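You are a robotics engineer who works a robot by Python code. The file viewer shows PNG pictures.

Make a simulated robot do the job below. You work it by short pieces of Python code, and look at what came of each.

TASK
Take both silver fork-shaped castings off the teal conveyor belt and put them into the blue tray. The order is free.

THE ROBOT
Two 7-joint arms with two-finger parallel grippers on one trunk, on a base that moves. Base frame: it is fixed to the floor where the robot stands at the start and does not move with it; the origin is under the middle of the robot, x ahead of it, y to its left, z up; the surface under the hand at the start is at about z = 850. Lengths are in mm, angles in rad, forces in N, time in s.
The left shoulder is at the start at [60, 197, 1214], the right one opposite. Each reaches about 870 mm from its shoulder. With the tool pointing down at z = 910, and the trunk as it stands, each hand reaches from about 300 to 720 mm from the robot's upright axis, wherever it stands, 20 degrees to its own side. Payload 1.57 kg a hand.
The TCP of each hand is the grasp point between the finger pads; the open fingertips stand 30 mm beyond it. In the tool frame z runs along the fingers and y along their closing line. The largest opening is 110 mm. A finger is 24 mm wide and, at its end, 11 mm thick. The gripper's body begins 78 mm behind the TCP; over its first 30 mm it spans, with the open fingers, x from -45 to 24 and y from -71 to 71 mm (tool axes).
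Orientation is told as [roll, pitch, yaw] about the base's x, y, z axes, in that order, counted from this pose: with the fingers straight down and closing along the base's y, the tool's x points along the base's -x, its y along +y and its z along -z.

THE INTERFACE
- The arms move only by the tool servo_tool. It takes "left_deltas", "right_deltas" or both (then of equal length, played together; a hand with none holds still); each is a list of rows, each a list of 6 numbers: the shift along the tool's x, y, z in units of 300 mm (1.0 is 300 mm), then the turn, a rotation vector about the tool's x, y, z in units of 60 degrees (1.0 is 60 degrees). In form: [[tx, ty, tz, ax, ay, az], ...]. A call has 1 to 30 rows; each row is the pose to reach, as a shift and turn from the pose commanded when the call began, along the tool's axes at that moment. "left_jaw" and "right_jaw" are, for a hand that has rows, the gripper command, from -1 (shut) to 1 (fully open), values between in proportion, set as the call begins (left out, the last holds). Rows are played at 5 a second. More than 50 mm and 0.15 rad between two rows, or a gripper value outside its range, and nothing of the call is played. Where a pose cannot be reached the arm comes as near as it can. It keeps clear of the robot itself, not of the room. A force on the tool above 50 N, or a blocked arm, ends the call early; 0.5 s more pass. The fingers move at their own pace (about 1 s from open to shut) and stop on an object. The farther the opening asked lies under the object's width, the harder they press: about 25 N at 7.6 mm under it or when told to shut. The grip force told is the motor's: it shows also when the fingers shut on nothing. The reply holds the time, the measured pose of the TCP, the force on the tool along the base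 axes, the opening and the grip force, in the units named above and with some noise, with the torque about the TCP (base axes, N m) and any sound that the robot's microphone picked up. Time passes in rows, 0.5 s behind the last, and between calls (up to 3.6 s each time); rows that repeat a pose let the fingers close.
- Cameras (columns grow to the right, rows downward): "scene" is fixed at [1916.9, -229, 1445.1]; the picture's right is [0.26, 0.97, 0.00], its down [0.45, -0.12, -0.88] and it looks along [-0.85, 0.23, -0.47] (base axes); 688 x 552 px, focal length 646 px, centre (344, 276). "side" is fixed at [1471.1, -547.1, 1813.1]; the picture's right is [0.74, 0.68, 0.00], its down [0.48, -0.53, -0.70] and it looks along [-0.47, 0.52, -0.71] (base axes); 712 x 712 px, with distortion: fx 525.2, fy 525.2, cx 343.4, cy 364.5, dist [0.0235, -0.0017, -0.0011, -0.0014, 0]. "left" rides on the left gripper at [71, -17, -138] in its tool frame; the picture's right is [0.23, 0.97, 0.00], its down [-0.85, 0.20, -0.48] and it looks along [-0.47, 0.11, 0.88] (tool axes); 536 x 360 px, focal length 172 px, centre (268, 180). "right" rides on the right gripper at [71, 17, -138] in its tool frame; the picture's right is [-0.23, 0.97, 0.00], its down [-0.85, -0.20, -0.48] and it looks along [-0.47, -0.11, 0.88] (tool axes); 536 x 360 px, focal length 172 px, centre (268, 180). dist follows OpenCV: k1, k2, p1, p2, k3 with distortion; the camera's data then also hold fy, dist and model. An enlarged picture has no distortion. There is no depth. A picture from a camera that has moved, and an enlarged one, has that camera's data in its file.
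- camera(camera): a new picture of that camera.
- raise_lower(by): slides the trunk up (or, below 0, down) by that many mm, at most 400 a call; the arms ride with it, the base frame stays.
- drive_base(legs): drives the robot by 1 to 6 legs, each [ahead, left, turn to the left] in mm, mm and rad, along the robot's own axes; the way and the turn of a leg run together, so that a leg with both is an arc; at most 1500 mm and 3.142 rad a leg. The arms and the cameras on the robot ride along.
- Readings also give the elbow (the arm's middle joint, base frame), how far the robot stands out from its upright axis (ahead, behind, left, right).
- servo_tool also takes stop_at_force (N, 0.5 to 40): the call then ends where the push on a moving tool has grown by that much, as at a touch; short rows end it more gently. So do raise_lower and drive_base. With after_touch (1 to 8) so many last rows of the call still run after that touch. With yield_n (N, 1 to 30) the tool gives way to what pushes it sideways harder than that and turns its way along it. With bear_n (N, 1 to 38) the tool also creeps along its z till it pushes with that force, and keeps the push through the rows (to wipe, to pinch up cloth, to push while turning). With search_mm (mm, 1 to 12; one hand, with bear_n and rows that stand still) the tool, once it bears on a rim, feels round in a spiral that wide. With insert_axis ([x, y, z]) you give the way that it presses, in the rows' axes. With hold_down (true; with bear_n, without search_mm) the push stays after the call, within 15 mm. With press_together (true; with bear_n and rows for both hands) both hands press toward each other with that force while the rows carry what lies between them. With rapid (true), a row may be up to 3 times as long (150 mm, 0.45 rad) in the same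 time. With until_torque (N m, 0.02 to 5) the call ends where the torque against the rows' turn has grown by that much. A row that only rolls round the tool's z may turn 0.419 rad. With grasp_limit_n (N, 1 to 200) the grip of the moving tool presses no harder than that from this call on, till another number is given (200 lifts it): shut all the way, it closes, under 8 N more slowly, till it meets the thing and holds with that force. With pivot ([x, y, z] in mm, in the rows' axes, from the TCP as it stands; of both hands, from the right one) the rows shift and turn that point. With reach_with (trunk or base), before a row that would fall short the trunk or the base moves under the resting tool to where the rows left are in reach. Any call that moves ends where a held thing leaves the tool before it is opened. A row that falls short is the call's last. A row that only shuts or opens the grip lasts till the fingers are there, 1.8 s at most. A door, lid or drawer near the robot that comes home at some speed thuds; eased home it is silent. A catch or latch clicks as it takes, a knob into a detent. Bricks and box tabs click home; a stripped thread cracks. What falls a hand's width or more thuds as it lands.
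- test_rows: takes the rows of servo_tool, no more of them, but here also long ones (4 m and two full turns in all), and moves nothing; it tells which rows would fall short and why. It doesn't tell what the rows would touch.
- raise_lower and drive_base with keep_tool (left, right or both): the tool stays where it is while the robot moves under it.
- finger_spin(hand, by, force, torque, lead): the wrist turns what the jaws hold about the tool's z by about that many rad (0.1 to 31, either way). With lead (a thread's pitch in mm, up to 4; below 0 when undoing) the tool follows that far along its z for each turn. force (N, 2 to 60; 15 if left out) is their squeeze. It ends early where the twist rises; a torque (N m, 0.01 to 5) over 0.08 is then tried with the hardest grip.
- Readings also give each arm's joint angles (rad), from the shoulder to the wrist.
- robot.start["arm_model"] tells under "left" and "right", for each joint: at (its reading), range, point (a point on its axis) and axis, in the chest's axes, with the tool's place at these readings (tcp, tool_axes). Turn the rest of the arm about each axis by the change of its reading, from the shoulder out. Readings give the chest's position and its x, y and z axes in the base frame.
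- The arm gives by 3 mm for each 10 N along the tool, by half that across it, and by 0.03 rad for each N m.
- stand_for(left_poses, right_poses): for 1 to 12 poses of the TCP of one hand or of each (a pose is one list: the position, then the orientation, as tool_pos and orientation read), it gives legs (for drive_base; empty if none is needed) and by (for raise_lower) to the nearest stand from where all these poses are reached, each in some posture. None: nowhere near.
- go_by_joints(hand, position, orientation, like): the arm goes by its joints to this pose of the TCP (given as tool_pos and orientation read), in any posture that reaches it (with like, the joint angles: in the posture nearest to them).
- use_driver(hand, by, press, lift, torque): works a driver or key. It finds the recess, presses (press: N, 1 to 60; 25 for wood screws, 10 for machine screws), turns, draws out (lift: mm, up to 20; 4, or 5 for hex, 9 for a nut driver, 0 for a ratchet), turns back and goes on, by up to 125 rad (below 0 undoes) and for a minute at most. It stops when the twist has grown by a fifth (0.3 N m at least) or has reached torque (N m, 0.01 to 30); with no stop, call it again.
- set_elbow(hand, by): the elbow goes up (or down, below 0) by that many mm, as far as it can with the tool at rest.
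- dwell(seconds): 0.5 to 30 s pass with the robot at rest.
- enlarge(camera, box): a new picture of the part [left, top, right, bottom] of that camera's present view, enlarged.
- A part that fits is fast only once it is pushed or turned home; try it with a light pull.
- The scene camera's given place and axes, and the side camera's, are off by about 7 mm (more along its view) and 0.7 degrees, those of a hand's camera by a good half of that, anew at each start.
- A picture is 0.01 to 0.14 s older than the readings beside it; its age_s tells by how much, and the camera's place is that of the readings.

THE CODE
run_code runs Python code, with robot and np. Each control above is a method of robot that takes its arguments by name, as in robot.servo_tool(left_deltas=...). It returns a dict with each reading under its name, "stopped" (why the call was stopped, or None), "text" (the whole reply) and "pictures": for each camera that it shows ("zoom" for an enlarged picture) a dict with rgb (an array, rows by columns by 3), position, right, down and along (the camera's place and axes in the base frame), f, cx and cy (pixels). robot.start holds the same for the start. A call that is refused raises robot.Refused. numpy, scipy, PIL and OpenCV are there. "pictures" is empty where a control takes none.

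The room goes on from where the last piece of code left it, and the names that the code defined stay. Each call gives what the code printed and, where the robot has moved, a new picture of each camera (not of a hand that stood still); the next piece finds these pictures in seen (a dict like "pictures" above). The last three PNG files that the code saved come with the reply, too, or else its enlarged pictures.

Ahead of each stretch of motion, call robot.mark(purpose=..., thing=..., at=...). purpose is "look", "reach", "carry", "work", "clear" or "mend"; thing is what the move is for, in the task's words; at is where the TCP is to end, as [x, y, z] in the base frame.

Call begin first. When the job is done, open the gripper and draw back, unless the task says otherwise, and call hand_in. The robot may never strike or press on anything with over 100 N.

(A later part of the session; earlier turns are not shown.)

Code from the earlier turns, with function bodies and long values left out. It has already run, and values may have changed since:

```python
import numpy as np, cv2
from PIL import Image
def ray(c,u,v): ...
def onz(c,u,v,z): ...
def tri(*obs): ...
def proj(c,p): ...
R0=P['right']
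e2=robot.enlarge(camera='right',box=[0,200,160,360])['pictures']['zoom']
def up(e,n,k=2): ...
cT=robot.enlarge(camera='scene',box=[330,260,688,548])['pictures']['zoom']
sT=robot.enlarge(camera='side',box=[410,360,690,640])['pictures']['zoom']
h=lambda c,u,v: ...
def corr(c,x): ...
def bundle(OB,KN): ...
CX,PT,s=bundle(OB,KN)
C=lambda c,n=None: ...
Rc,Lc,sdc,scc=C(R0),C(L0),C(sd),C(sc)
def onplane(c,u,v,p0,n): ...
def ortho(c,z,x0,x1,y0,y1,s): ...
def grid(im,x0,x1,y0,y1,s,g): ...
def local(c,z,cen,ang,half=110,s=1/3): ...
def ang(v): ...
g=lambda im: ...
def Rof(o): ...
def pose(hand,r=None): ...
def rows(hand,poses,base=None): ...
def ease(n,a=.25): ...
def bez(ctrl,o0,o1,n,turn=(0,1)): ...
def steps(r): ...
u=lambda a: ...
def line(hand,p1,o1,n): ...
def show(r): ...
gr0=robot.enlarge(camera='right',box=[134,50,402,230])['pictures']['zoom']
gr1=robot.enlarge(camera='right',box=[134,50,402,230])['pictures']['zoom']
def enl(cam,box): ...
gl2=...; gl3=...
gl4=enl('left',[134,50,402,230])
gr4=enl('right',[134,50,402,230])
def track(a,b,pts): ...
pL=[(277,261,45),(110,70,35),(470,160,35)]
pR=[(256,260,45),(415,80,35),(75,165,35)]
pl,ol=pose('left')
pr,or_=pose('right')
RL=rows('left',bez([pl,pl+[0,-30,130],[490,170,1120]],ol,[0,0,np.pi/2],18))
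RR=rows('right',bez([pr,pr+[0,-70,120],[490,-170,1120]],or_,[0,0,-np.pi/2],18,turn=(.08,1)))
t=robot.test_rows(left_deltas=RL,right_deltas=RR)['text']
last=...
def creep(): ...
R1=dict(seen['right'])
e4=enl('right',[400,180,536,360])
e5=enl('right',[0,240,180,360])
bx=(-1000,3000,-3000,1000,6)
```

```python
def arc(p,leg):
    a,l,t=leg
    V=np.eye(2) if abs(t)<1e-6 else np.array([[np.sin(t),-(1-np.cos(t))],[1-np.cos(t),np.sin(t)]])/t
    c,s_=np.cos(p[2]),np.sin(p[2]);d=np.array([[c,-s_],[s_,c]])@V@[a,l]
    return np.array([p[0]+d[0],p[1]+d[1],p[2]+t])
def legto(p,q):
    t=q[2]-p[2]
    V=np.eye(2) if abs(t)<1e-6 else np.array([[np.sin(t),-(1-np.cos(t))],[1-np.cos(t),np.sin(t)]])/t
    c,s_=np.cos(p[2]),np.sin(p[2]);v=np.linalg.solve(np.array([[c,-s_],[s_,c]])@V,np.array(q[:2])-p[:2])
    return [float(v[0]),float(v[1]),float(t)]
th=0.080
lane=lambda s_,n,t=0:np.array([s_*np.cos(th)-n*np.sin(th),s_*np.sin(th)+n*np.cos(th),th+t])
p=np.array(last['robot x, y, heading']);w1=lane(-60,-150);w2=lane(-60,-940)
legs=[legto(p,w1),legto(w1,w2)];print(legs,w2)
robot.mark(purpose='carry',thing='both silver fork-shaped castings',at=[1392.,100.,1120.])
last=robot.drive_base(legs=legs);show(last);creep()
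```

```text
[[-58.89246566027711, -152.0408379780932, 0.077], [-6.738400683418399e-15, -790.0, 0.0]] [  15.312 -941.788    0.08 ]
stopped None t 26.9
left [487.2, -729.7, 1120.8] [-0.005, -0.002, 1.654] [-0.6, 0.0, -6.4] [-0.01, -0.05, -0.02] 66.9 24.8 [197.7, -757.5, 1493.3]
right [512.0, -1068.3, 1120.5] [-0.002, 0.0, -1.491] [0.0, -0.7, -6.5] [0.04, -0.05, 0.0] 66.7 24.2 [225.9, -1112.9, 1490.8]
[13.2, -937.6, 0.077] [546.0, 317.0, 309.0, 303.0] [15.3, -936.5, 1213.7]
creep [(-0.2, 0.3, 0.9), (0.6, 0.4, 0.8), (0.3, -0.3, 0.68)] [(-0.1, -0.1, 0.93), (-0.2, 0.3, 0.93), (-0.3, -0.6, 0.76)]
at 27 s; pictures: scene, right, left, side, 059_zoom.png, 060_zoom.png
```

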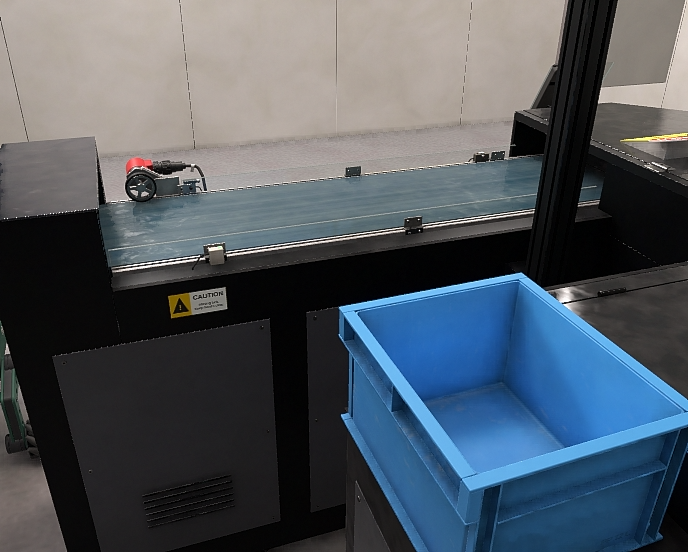

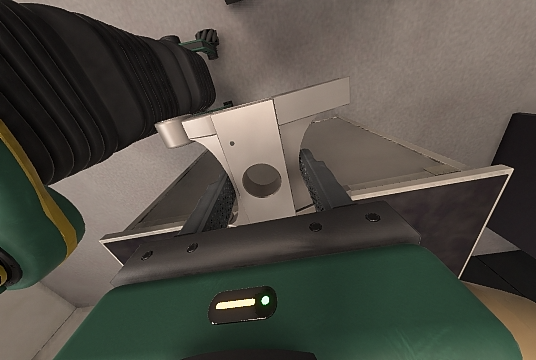

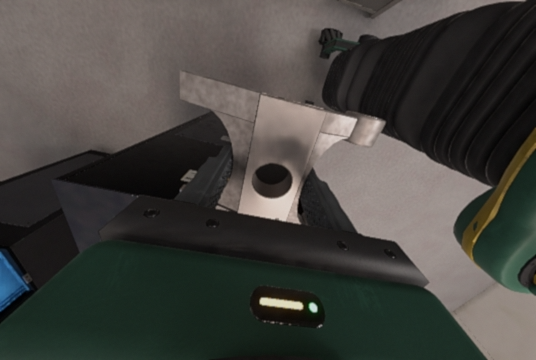

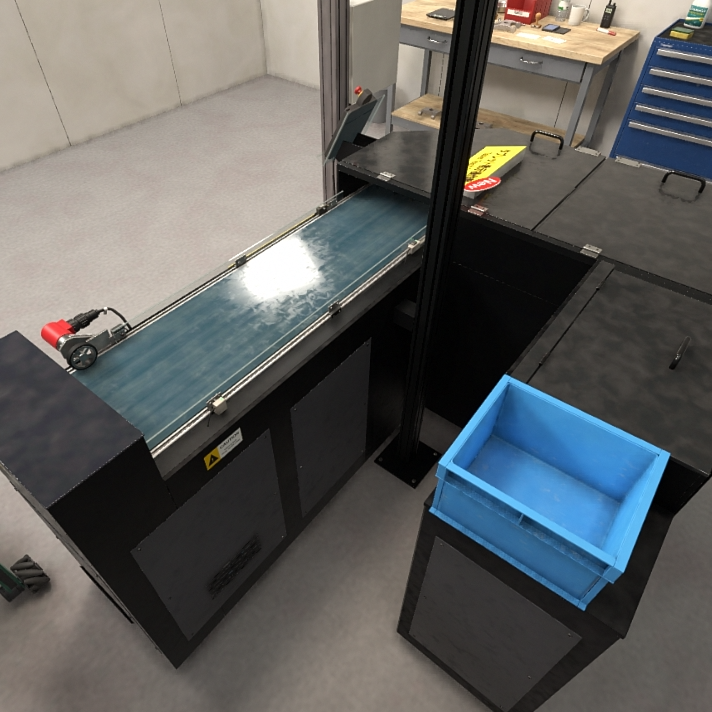

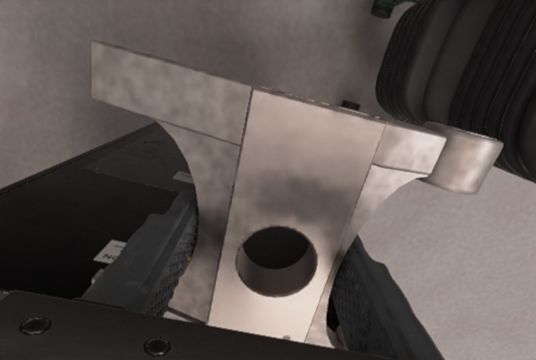

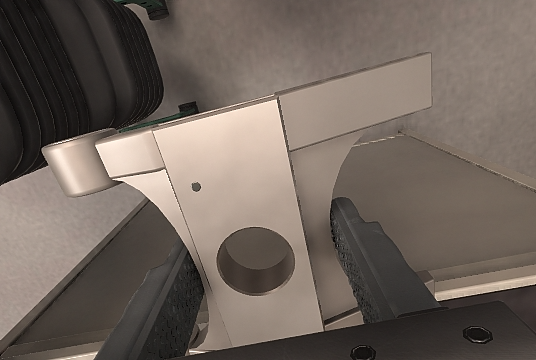

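```python
R2=dict(seen['right']);R2['n']='right';L2=dict(seen['left']);L2['n']='left'
tol=lambda p:np.array([p[0]*np.cos(th)+p[1]*np.sin(th),-p[0]*np.sin(th)+p[1]*np.cos(th),p[2]]).round()
t1=tri((C(R2),514,168),(C(e2),178,261));print('cab top far',t1,tol(t1[0]))
print('cab top near',tol(onz(C(R2),99,241,t1[0][2])))
print('cab foot far',tol(onz(C(R2),336,116,0)))
print('panel',tri((C(R2),514,113),(C(R1),484,202)),onz(C(R2),514,113,0))
print('housing foot',tol(onz(C(L2),213,110,0)),tol(onz(C(R2),227,5,0)),tol(onz(sdc,177,668,0)),'top',tol(onz(C(L2),52,181,1002)))
print('wheel L',tol(onz(sdc,26,555,70)),tol(onz(C(R2),208,29,50)),'wheel R',tol(onz(C(L2),330,28,50)),'cab near foot',tol(onz(C(L2),372,18,0)))
print('robot',tol(np.r_[last['robot x, y, heading'][:2],0]))
s6=enl('side',[0,480,230,710]);e6=enl('right',[300,60,536,360])
Image.fromarray(g(s6['rgb'])).save('o1.png');Image.fromarray(g(e6['rgb'])).resize((1072,720)).save('o2.png')
Image.fromarray(np.hstack([grid(g(ortho(C(R2),0.,*bx)),*bx,500),grid(g(ortho(C(L2),0.,*bx)),*bx,500)])).save('o3.png')
for k in('T1','T2','T3','I1','I2','I3','I4','Ib'):print(k,tol(PT[k]))
```

```text
cab top far (array([  982.8, -1208.2,   943.2]), [0.2, 0.2]) [  883. -1283.   943.]
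cab top near [  -64. -1273.   943.]
cab foot far [  854. -1310.     0.]
panel (array([ 2140.3, -1397.3,    15.4]), [3.1, 3.1]) [ 2155.152 -1401.488     0.   ]
housing foot [ 778. -612.    0.] [ 312. -604.    0.] [ 749. -616.    0.] top [ 765. -615. 1002.]
wheel L [ 106. -707.   70.] [ 184. -687.   50.] wheel R [  187. -1183.    50.] cab near foot [  -31. -1291.     0.]
robot [ -62. -936.    0.]
T1 [1238. -147. 1020.]
T2 [1235.  120. 1022.]
T3 [1556. -144. 1023.]
I1 [1253. -132. 1021.]
I2 [1250.  108. 1022.]
I3 [1541. -128. 1022.]
I4 [1538.  109. 1023.]
Ib [1253.  104.  850.]
at 27 s; pictures: o1.png, o2.png, o3.png
```

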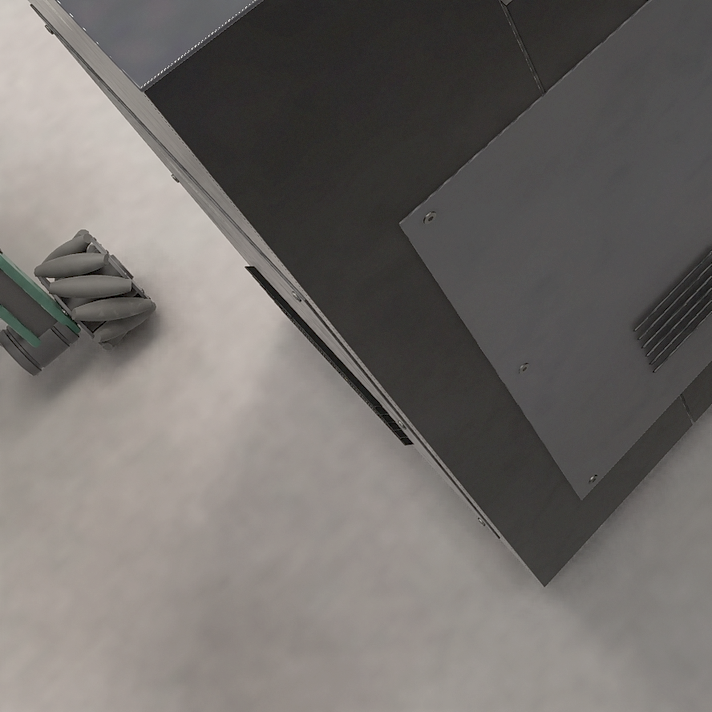

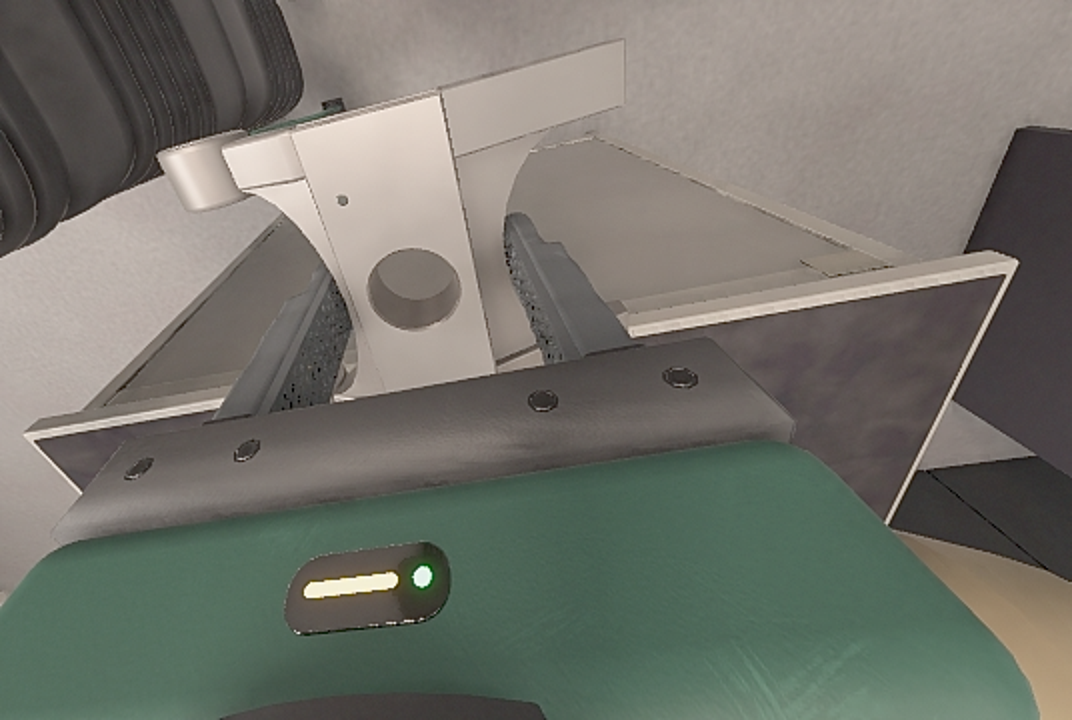

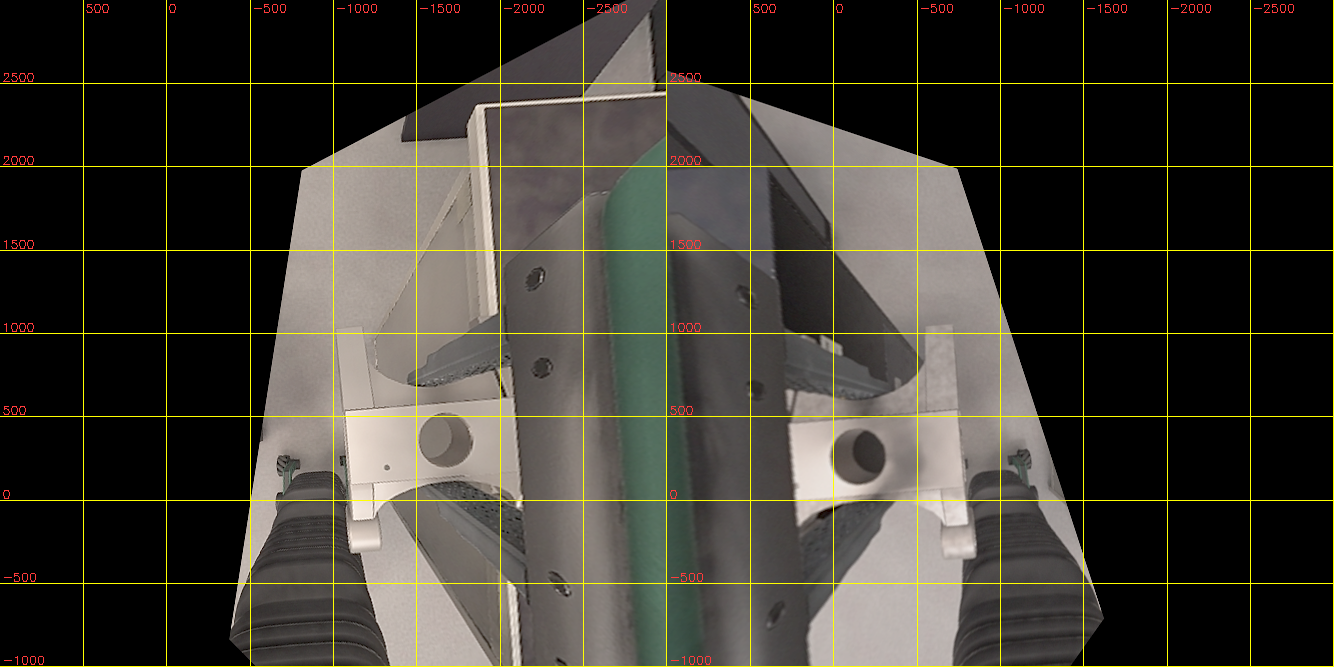

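```python
rects={'housing':(300,780,-632,900),'cab':(-65,885,-2000,-1278),'ped':(1215,1600,-147,400),'panel':(2020,2500,-2500,-1560)}
def clear(p,legs):
    e=np.linspace(-1,1,25);fp=np.vstack([np.c_[295*e,250+0*e],np.c_[295*e,-250+0*e],np.c_[295+0*e,250*e],np.c_[-295+0*e,250*e]])
    out=[]
    for lg in legs:
        m={k:1e9 for k in rects}
        for f in np.linspace(0,1,60):
            q=arc(p,np.array(lg)*f);c,s_=np.cos(q[2]),np.sin(q[2]);W=fp@np.array([[c,s_],[-s_,c]])+q[:2]
            W=W@np.array([[np.cos(th),-np.sin(th)],[np.sin(th),np.cos(th)]])
            for k,(a,b,c_,d) in rects.items():
                m[k]=min(m[k],np.hypot(np.maximum(0,np.maximum(a-W[:,0],W[:,0]-b)),np.maximum(0,np.maximum(c_-W[:,1],W[:,1]-d))).min())
        p=q;out.append({k:int(v) for k,v in m.items()})
    return out
p=np.array(last['robot x, y, heading']);fin=lane(1400,-525,np.pi/2+.008)
for s1 in(950,1000,1050,1100,1150,1200):
    w1=lane(s1,-962);legs=[legto(p,w1),legto(w1,fin)];print(s1,np.round(legs,2).tolist(),clear(p,legs))
```

```text
950 [[1011.81, -24.83, 0.0], [697.37, -13.01, 1.58]] [{'housing': 56, 'cab': 65, 'ped': 564, 'panel': 849}, {'housing': 80, 'cab': 6, 'ped': 81, 'panel': 730}]
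1000 [[1061.81, -24.75, 0.0], [658.21, 26.46, 1.58]] [{'housing': 56, 'cab': 65, 'ped': 563, 'panel': 804}, {'housing': 80, 'cab': 17, 'ped': 81, 'panel': 714}]
1050 [[1111.81, -24.68, 0.0], [619.05, 65.93, 1.58]] [{'housing': 56, 'cab': 65, 'ped': 562, 'panel': 759}, {'housing': 80, 'cab': 29, 'ped': 81, 'panel': 690}]
1100 [[1161.81, -24.6, 0.0], [579.9, 105.4, 1.58]] [{'housing': 56, 'cab': 65, 'ped': 561, 'panel': 715}, {'housing': 83, 'cab': 41, 'ped': 81, 'panel': 664}]
1150 [[1211.81, -24.53, 0.0], [540.74, 144.87, 1.58]] [{'housing': 56, 'cab': 65, 'ped': 560, 'panel': 672}, {'housing': 109, 'cab': 54, 'ped': 81, 'panel': 637}]
1200 [[1261.81, -24.45, 0.0], [501.59, 184.34, 1.58]] [{'housing': 55, 'cab': 66, 'ped': 559, 'panel': 629}, {'housing': 148, 'cab': 68, 'ped': 81, 'panel': 608}]
at 27 s; pictures: none, as the robot has not moved
```

```python
w1=lane(1200,-962);legs=[legto(p,w1),legto(w1,fin)]
robot.mark(purpose='carry',thing='both silver fork-shaped castings',at=[1392.,100.,1120.])
last=robot.drive_base(legs=legs);show(last);creep()
```

```text
stopped None t 37.4
left [1142.6, 94.6, 1118.9] [-0.002, 0.001, -2.997] [-1.1, 1.0, -8.0] [0.05, 0.01, -0.03] 66.9 24.8 [1186.8, -191.2, 1491.5]
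right [1478.8, 139.8, 1119.9] [-0.002, 0.0, 0.14] [-0.1, -0.6, -6.9] [0.02, 0.01, 0.02] 66.7 25.2 [1545.2, -143.3, 1494.3]
[1378.4, -371.7, 1.712] [547.0, 324.0, 300.0, 289.0] [1377.8, -360.5, 1213.4]
creep [(-0.4, 0.2, 0.94), (-0.3, 0.8, 0.81), (-0.2, -0.2, 0.72)] [(0.2, 0.1, 0.87), (0.8, 0.2, 0.77), (-0.2, -0.8, 0.6)]
at 37 s; pictures: scene, right, left, side, 065_zoom.png, 066_zoom.png
```

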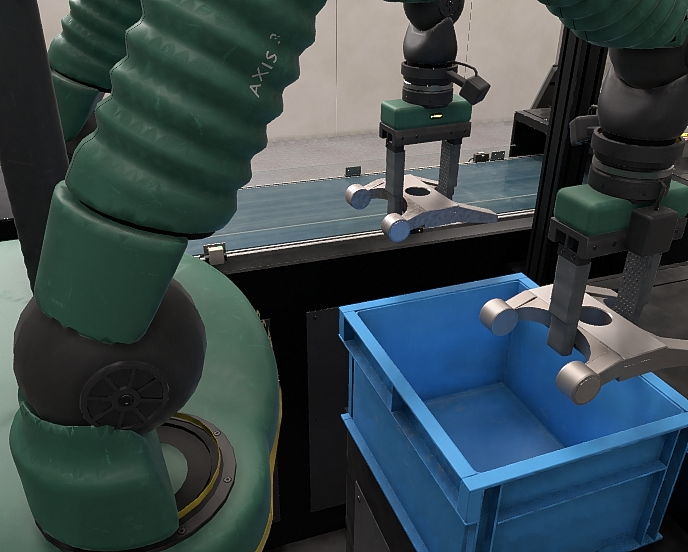

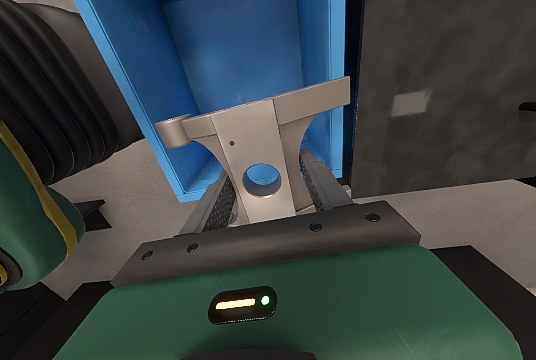

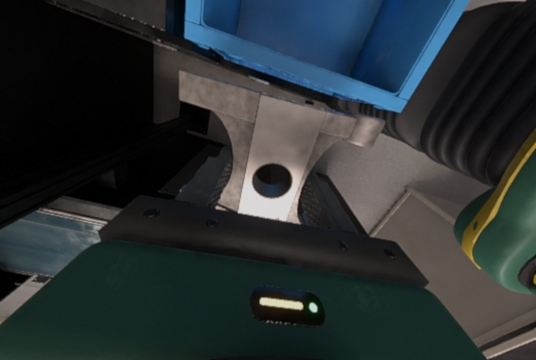

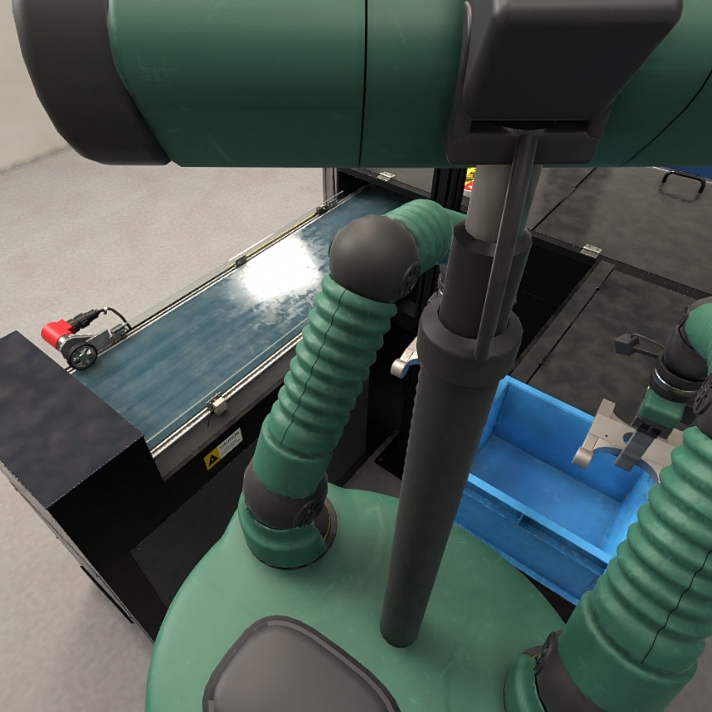

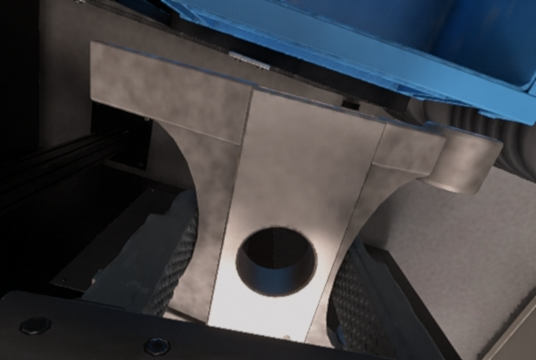

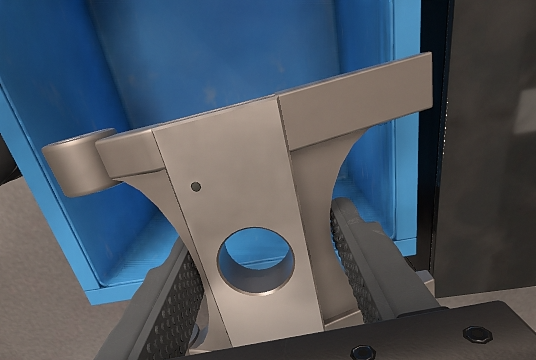

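```python
print(last['text'])
R3=dict(seen['right']);R3['n']='right';L3=dict(seen['left']);L3['n']='left'
rT=enl('right',[70,0,400,221]);lT=enl('left',[160,0,480,215])
tc=np.mean([PT[k] for k in('I1','I2','I3','I4')],0)
ta=np.mean([ang(PT['I3']-PT['I1']),ang(PT['I4']-PT['I2']),ang(PT['I2']-PT['I1'])-np.pi/2,ang(PT['I4']-PT['I3'])-np.pi/2,ang(PT['T3']-PT['T1']),ang(PT['T2']-PT['T1'])-np.pi/2])
print(tc,ta)
TL=lambda c,z:local(C(c),z,tc,ta,half=175,s=.5)
Image.fromarray(np.vstack([np.hstack([TL(rT,1022),TL(lT,1022)]),np.hstack([TL(cT,1022),TL(sT,1022)])])).save('o1.png')
def en(c):
    d=dict(c);lab=cv2.cvtColor(c['rgb'],cv2.COLOR_RGB2LAB);lab[...,0]=cv2.createCLAHE(4,(6,6)).apply(lab[...,0]);d['rgb']=cv2.cvtColor(lab,cv2.COLOR_LAB2RGB);return d
Image.fromarray(np.vstack([np.hstack([TL(en(rT),850),TL(en(lT),850)]),np.hstack([TL(en(cT),850),TL(en(sT),850)])])).save('o2.png')
Image.fromarray(np.vstack([rT['rgb'],lT['rgb']])).resize((1072,1440),Image.LANCZOS).save('o3.png')
```

```text
time_s: 37.4
left_tool_pos: [1142.6, 94.6, 1118.9]
left_orientation: [-0.002, 0.001, -2.997]
left_wrist_force: [-1.1, 1.0, -8.0]
left_wrist_torque: [0.05, 0.01, -0.03]
left_gripper_width: 66.9
left_grip_force: 24.8
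left_joint angles: [-0.288, 0.367, -0.274, 1.752, 0.112, 1.031, 1.55]
left_elbow: [1186.8, -191.2, 1491.5]
right_tool_pos: [1478.8, 139.8, 1119.9]
right_orientation: [-0.002, 0.0, 0.14]
right_wrist_force: [-0.1, -0.6, -6.9]
right_wrist_torque: [0.02, 0.01, 0.02]
right_gripper_width: 66.7
right_grip_force: 25.2
right_joint angles: [-0.012, 0.351, 0.065, 1.754, -0.028, 1.035, 1.656]
right_elbow: [1545.2, -143.3, 1494.3]
trunk travel left (down, up): [-709.0, 281.0]
robot x, y, heading: [1378.4, -371.7, 1.712]
stands out: [547.0, 324.0, 300.0, 289.0]
chest position: [1377.8, -360.5, 1213.4]
chest axes: [[-0.1394, 0.9902, -0.0044], [-0.9902, -0.1394, 0.0], [-0.0006, 0.0043, 1.0]]
cut short: leg 2
[1391.938  100.788 1022.044] 0.09075603722146013
at 37 s; pictures: o1.png, o2.png, o3.png
```

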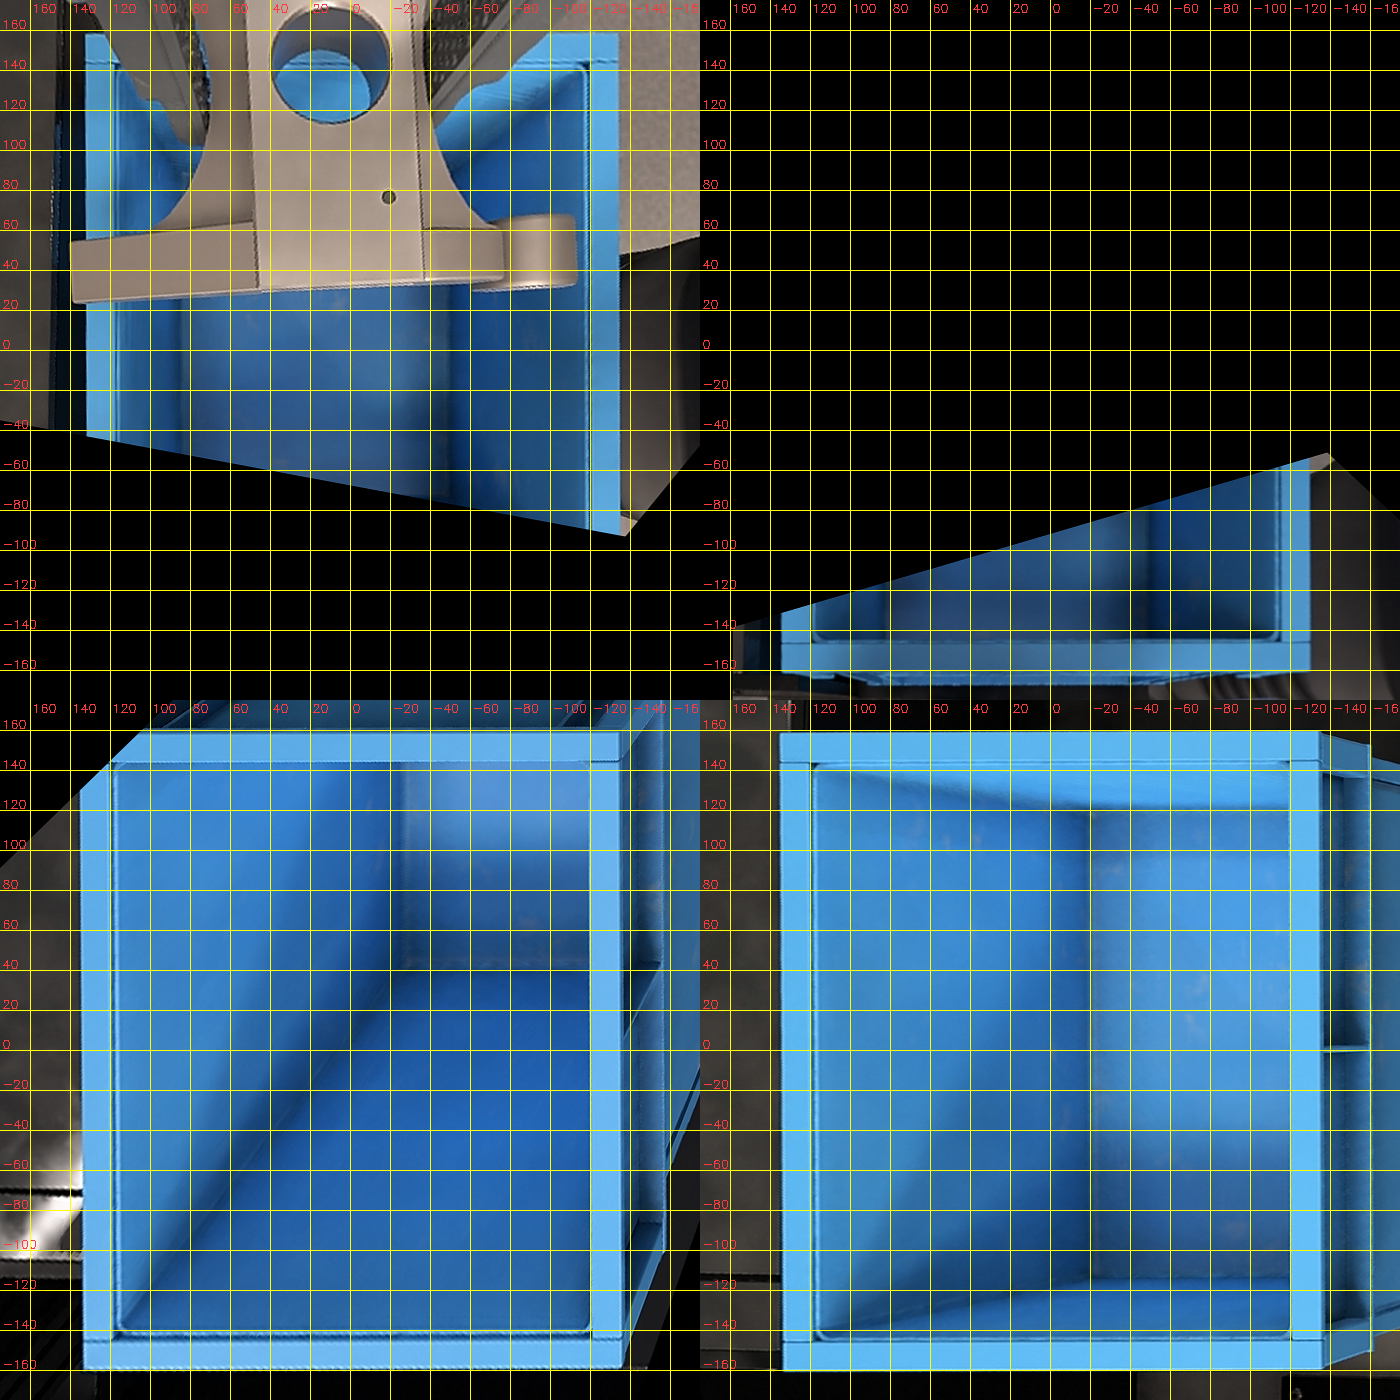

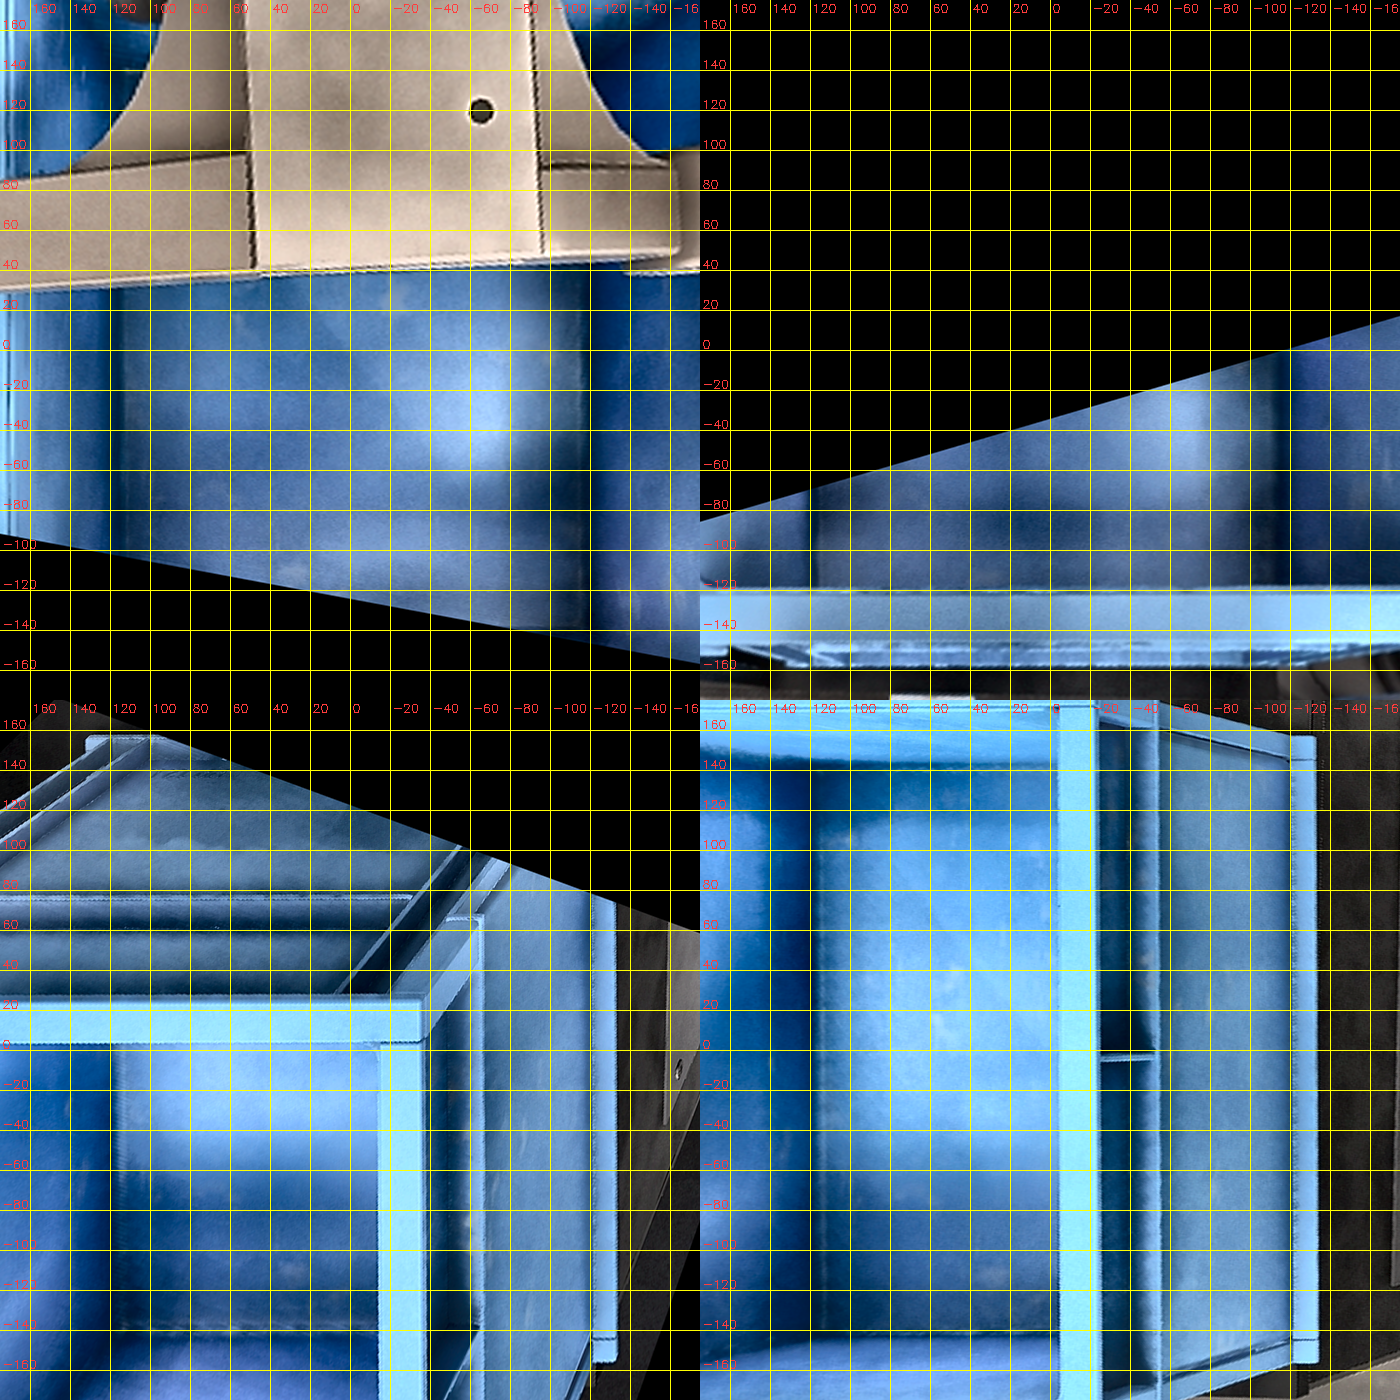

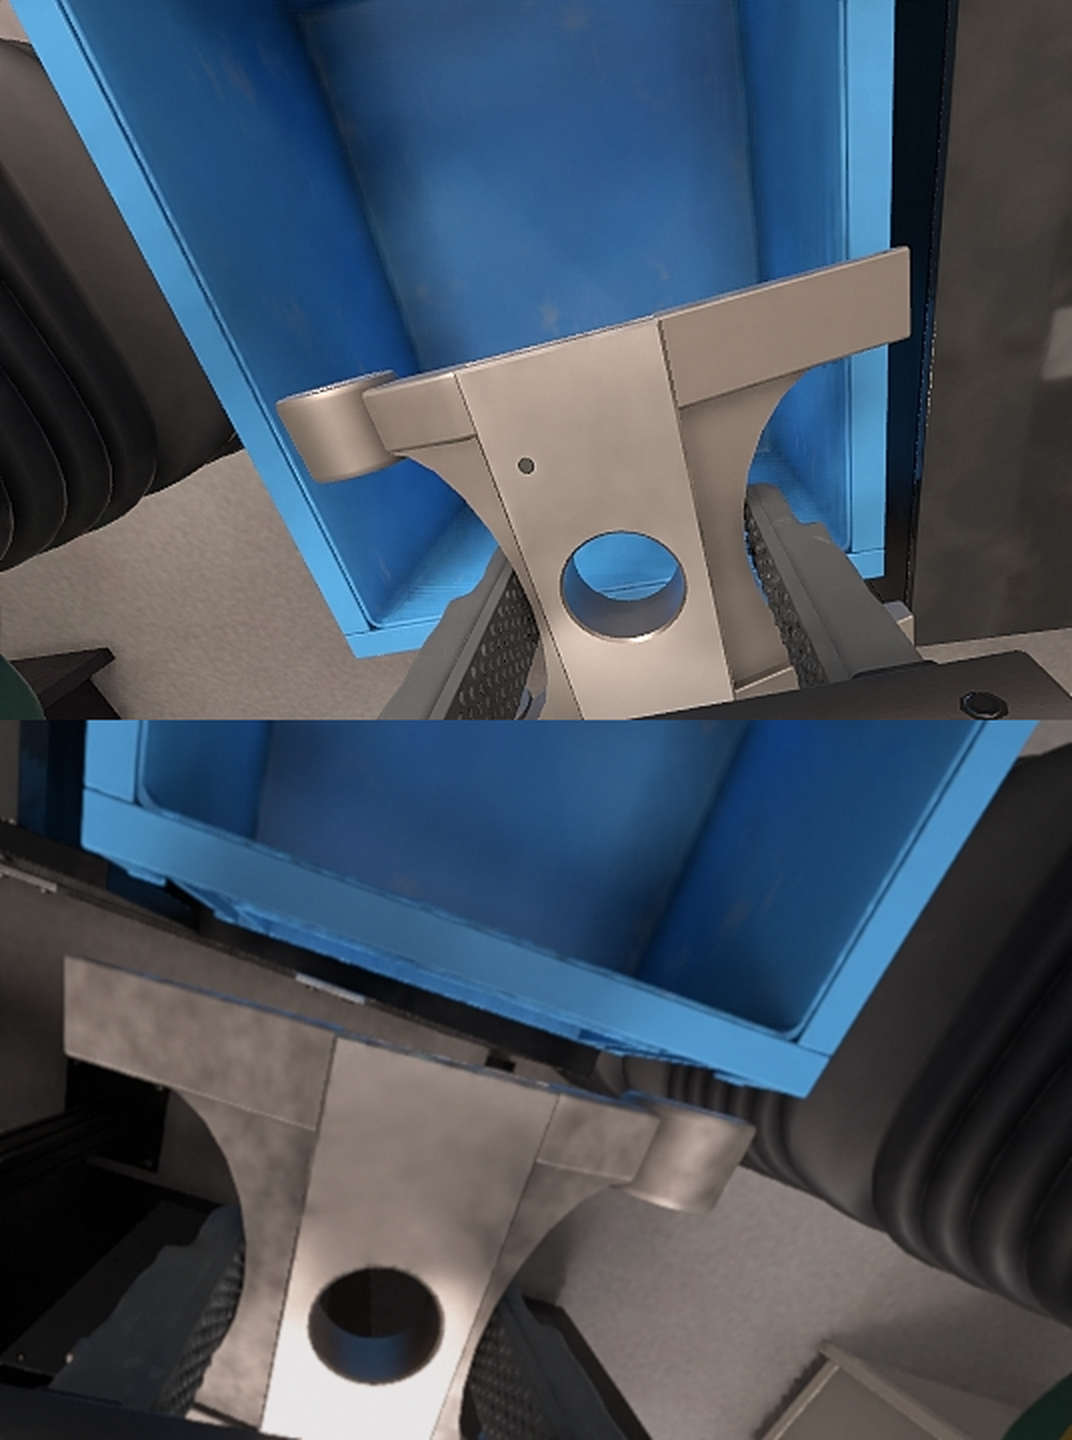

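```python
r=robot.camera(camera='right');print(r.keys());print(r['text']);print(r['pictures']['right']['position'],R3['position'],rT['position'])
p_,o_=pose('right');print(p_+Rof(o_)@[71,17,-138])
T=lambda x,y,z:np.r_[(tc+x*u(ta)+y*u(ta+np.pi/2))[:2],z]
Ti=lambda p:np.array([(p-tc)@u(ta),(p-tc)@u(ta+np.pi/2),p[2]])
print(Ti(pose('right')[0]),Ti(pose('left')[0]))
path=bez([p_,T(58,-16,1115),T(58,-16,1080),T(58,-16,1000),T(68,-16,905)],o_,[0,0,ta-.003],15,turn=(0,.3))
for q,o in path:print(Ti(q).round(1),o[2].round(3))
print(robot.test_rows(right_deltas=rows('right',path))['text'])
```

```text
dict_keys(['stopped', 'text', 'taken', 'pictures'])
taken
[1405.7  146.1 1258.9] [1405.7  146.1 1258.9] [1405.7  146.1 1258.9]
[1406.084  146.999 1257.866]
[  90.04    30.979 1119.9  ] [-248.873   16.435 1118.9  ]
[  88.4   28.6 1119.6] 0.138
[  83.6   21.5 1118.3] 0.132
[  75.8   10.2 1113.8] 0.121
[  67.3   -2.5 1100.8] 0.107
[  62.5   -9.8 1081. ] 0.092
[  60.6  -13.1 1059.6] 0.088
[  60.1  -14.7 1038. ] 0.088
[  60.4  -15.5 1016.3] 0.088
[ 61.2 -15.8 994.5] 0.088
[ 62.4 -15.9 972.8] 0.088
[ 63.8 -16.  951.2] 0.088
[ 65.5 -16.  931. ] 0.088
[ 66.8 -16.  916.5] 0.088
[ 67.7 -16.  907.9] 0.088
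[ 68. -16. 905.] 0.088
every row is in reach
at 37 s; pictures: scene, side
```

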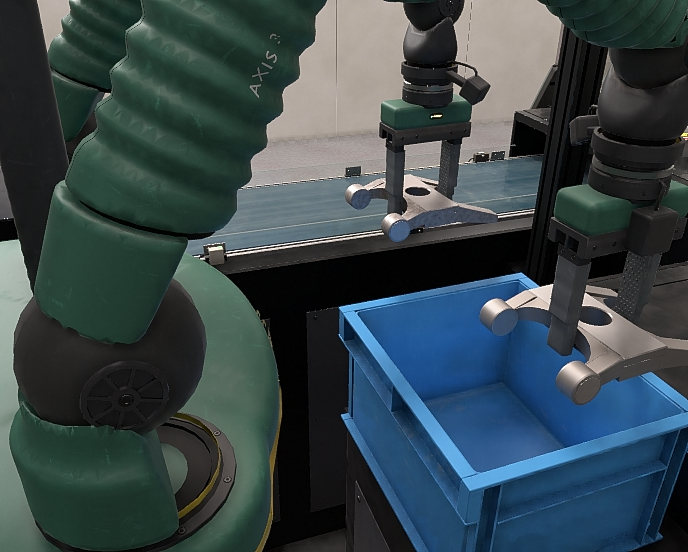

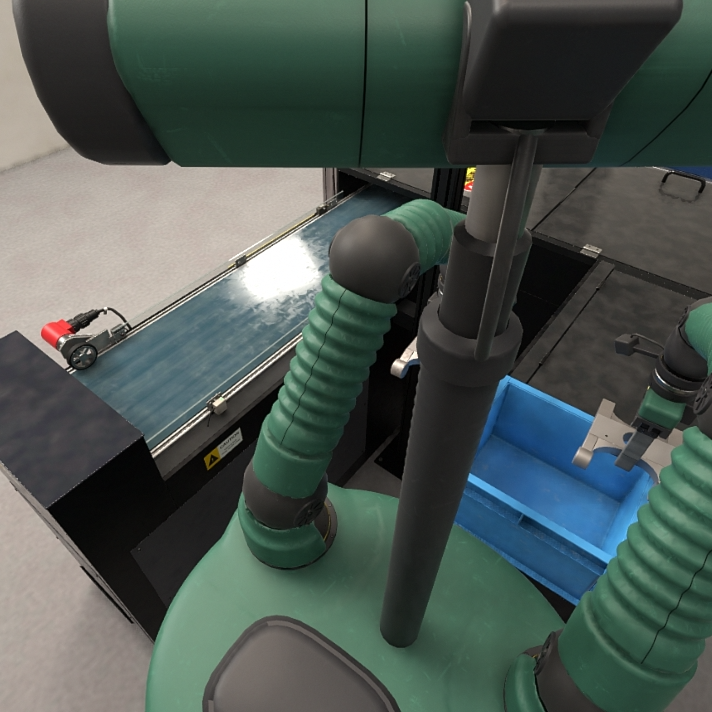

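```python
robot.mark(purpose='carry',thing='first silver fork-shaped casting',at=[float(x) for x in T(70.5,-16,884)])
last=robot.servo_tool(right_deltas=rows('right',path));print(last['text']);print(Ti(pose('right')[0]))
rT2=enl('right',[0,0,536,360]);cT2=enl('scene',[330,260,688,548]);sT2=enl('side',[440,370,660,590])
zt=pose('right')[0][2]
Image.fromarray(np.hstack([TL(sT2,zt),TL(en(rT2),850)])).save('o1.png')
Image.fromarray(sT2['rgb']).save('o2.png')
```

```text
time_s: 40.8
left_tool_pos: [1142.5, 94.1, 1119.2]
left_orientation: [-0.002, 0.001, -2.997]
left_wrist_force: [0.1, -0.5, -7.7]
left_wrist_torque: [-0.01, 0.01, 0.0]
left_gripper_width: 66.9
left_grip_force: 24.9
left_joint angles: [-0.288, 0.365, -0.274, 1.752, 0.112, 1.031, 1.55]
left_elbow: [1186.8, -191.2, 1491.5]
right_tool_pos: [1460.4, 90.3, 905.8]
right_orientation: [0.003, -0.003, 0.092]
right_wrist_force: [-0.2, -0.4, -7.0]
right_wrist_torque: [0.03, -0.02, 0.01]
right_gripper_width: 66.7
right_grip_force: 25.0
right_joint angles: [-0.119, 0.719, 0.023, 2.037, -0.052, 0.38, 1.805]
right_elbow: [1504.5, -57.7, 1425.2]
right joints allow a turn about the tool's z of: [1.745, -5.76]
trunk travel left (down, up): [-709.0, 281.0]
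robot x, y, heading: [1378.4, -371.7, 1.712]
stands out: [546.0, 324.0, 300.0, 289.0]
chest position: [1377.7, -360.9, 1213.5]
chest axes: [[-0.1393, 0.9902, -0.004], [-0.9902, -0.1393, -0.0001], [-0.0007, 0.004, 1.0]]
[ 67.23 -16.65 905.8 ]
at 41 s; pictures: scene, right, side, o1.png, o2.png
```

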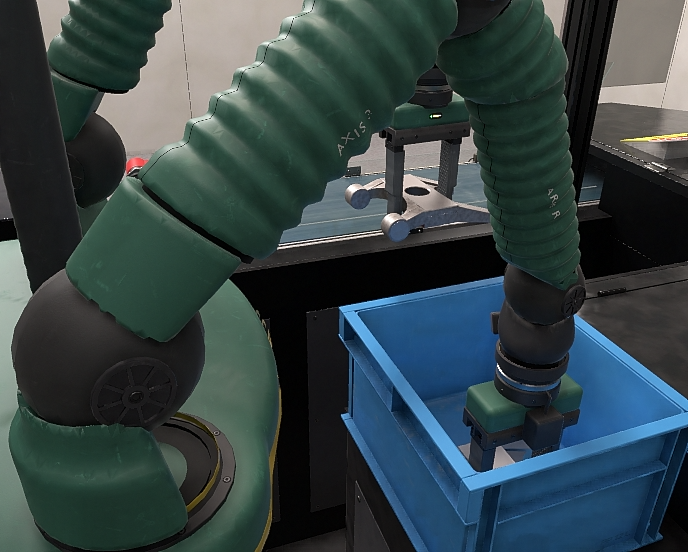

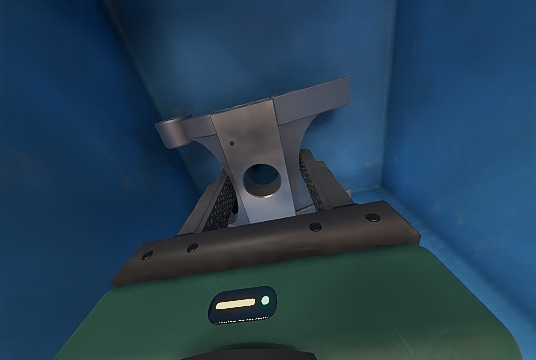

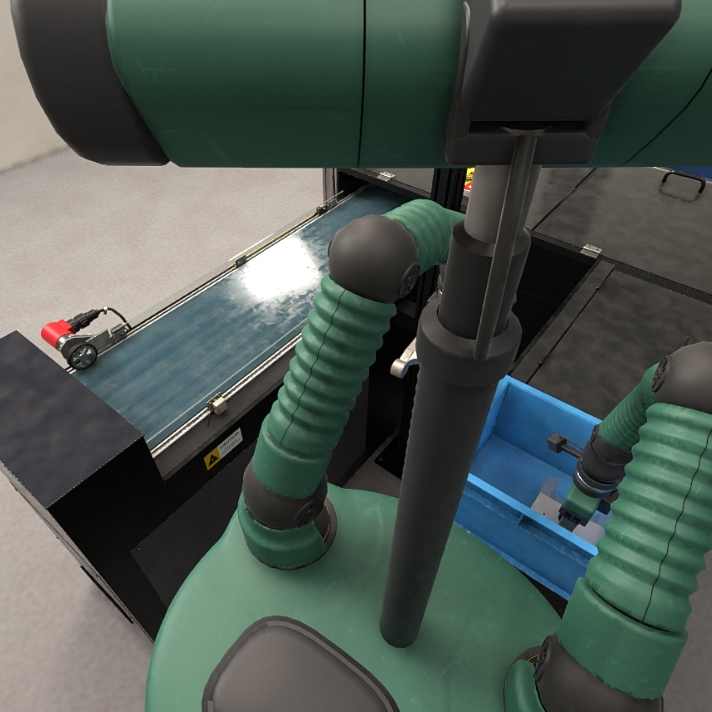

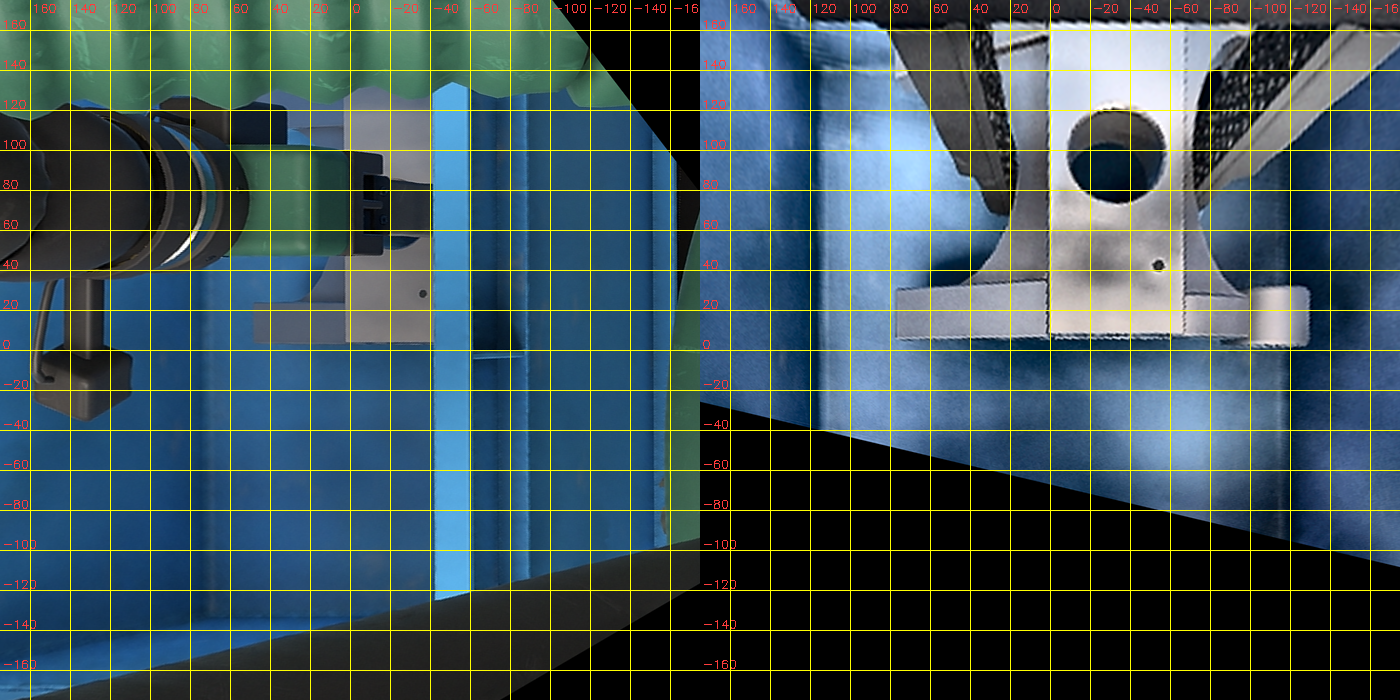

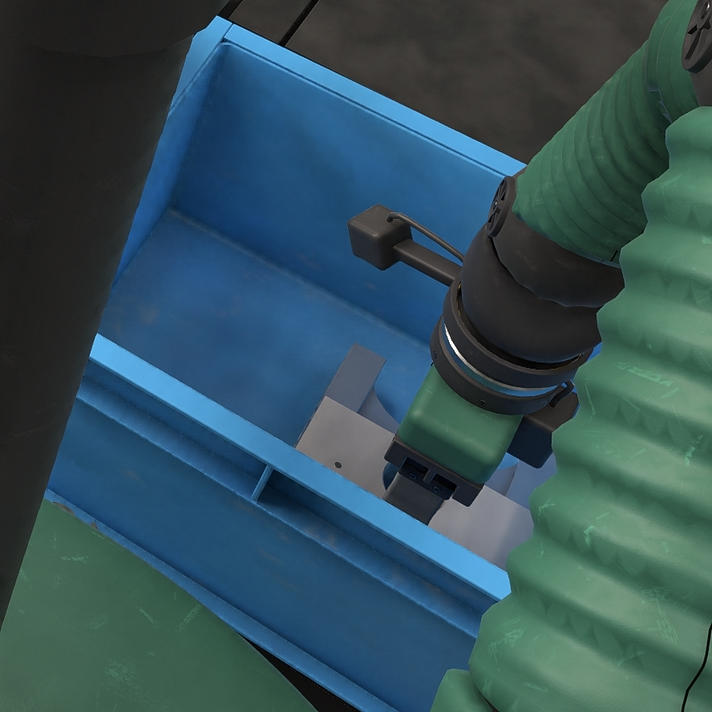

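```python
pp=[(T(69.3,-16.5,z_),[0,0,ta-.003]) for z_ in (901,896,892,889,887,885,883,881,879,877)]
last=robot.servo_tool(right_deltas=rows('right',pp),stop_at_force=4);show(last);print(Ti(pose('right')[0]));print(last['text'].splitlines()[-1])
```

```text
stopped stopped in row 10 (right hand): the force on the tool changed by as much as was asked; the commanded pose now lies on the row's line, as far along as the tool got t 43.3
left [1142.5, 94.2, 1119.1] [-0.002, 0.001, -2.997] [-0.2, 0.1, -7.1] [0.04, -0.02, 0.02] 66.9 25.1 [1186.8, -191.2, 1491.5]
right [1462.7, 91.6, 882.0] [0.001, 0.003, 0.085] [0.3, 0.9, -5.5] [0.08, 0.06, 0.04] 66.7 25.0 [1504.1, -43.8, 1405.6]
[1378.4, -371.7, 1.712] [547.0, 324.0, 300.0, 289.0] [1377.8, -361.0, 1213.4]
[ 69.638 -15.564 882.   ]
stopped in row 10 (right hand): the force on the tool changed by as much as was asked; the commanded pose now lies on the row's line, as far along as the tool got
at 43 s; pictures: scene, right, side
```

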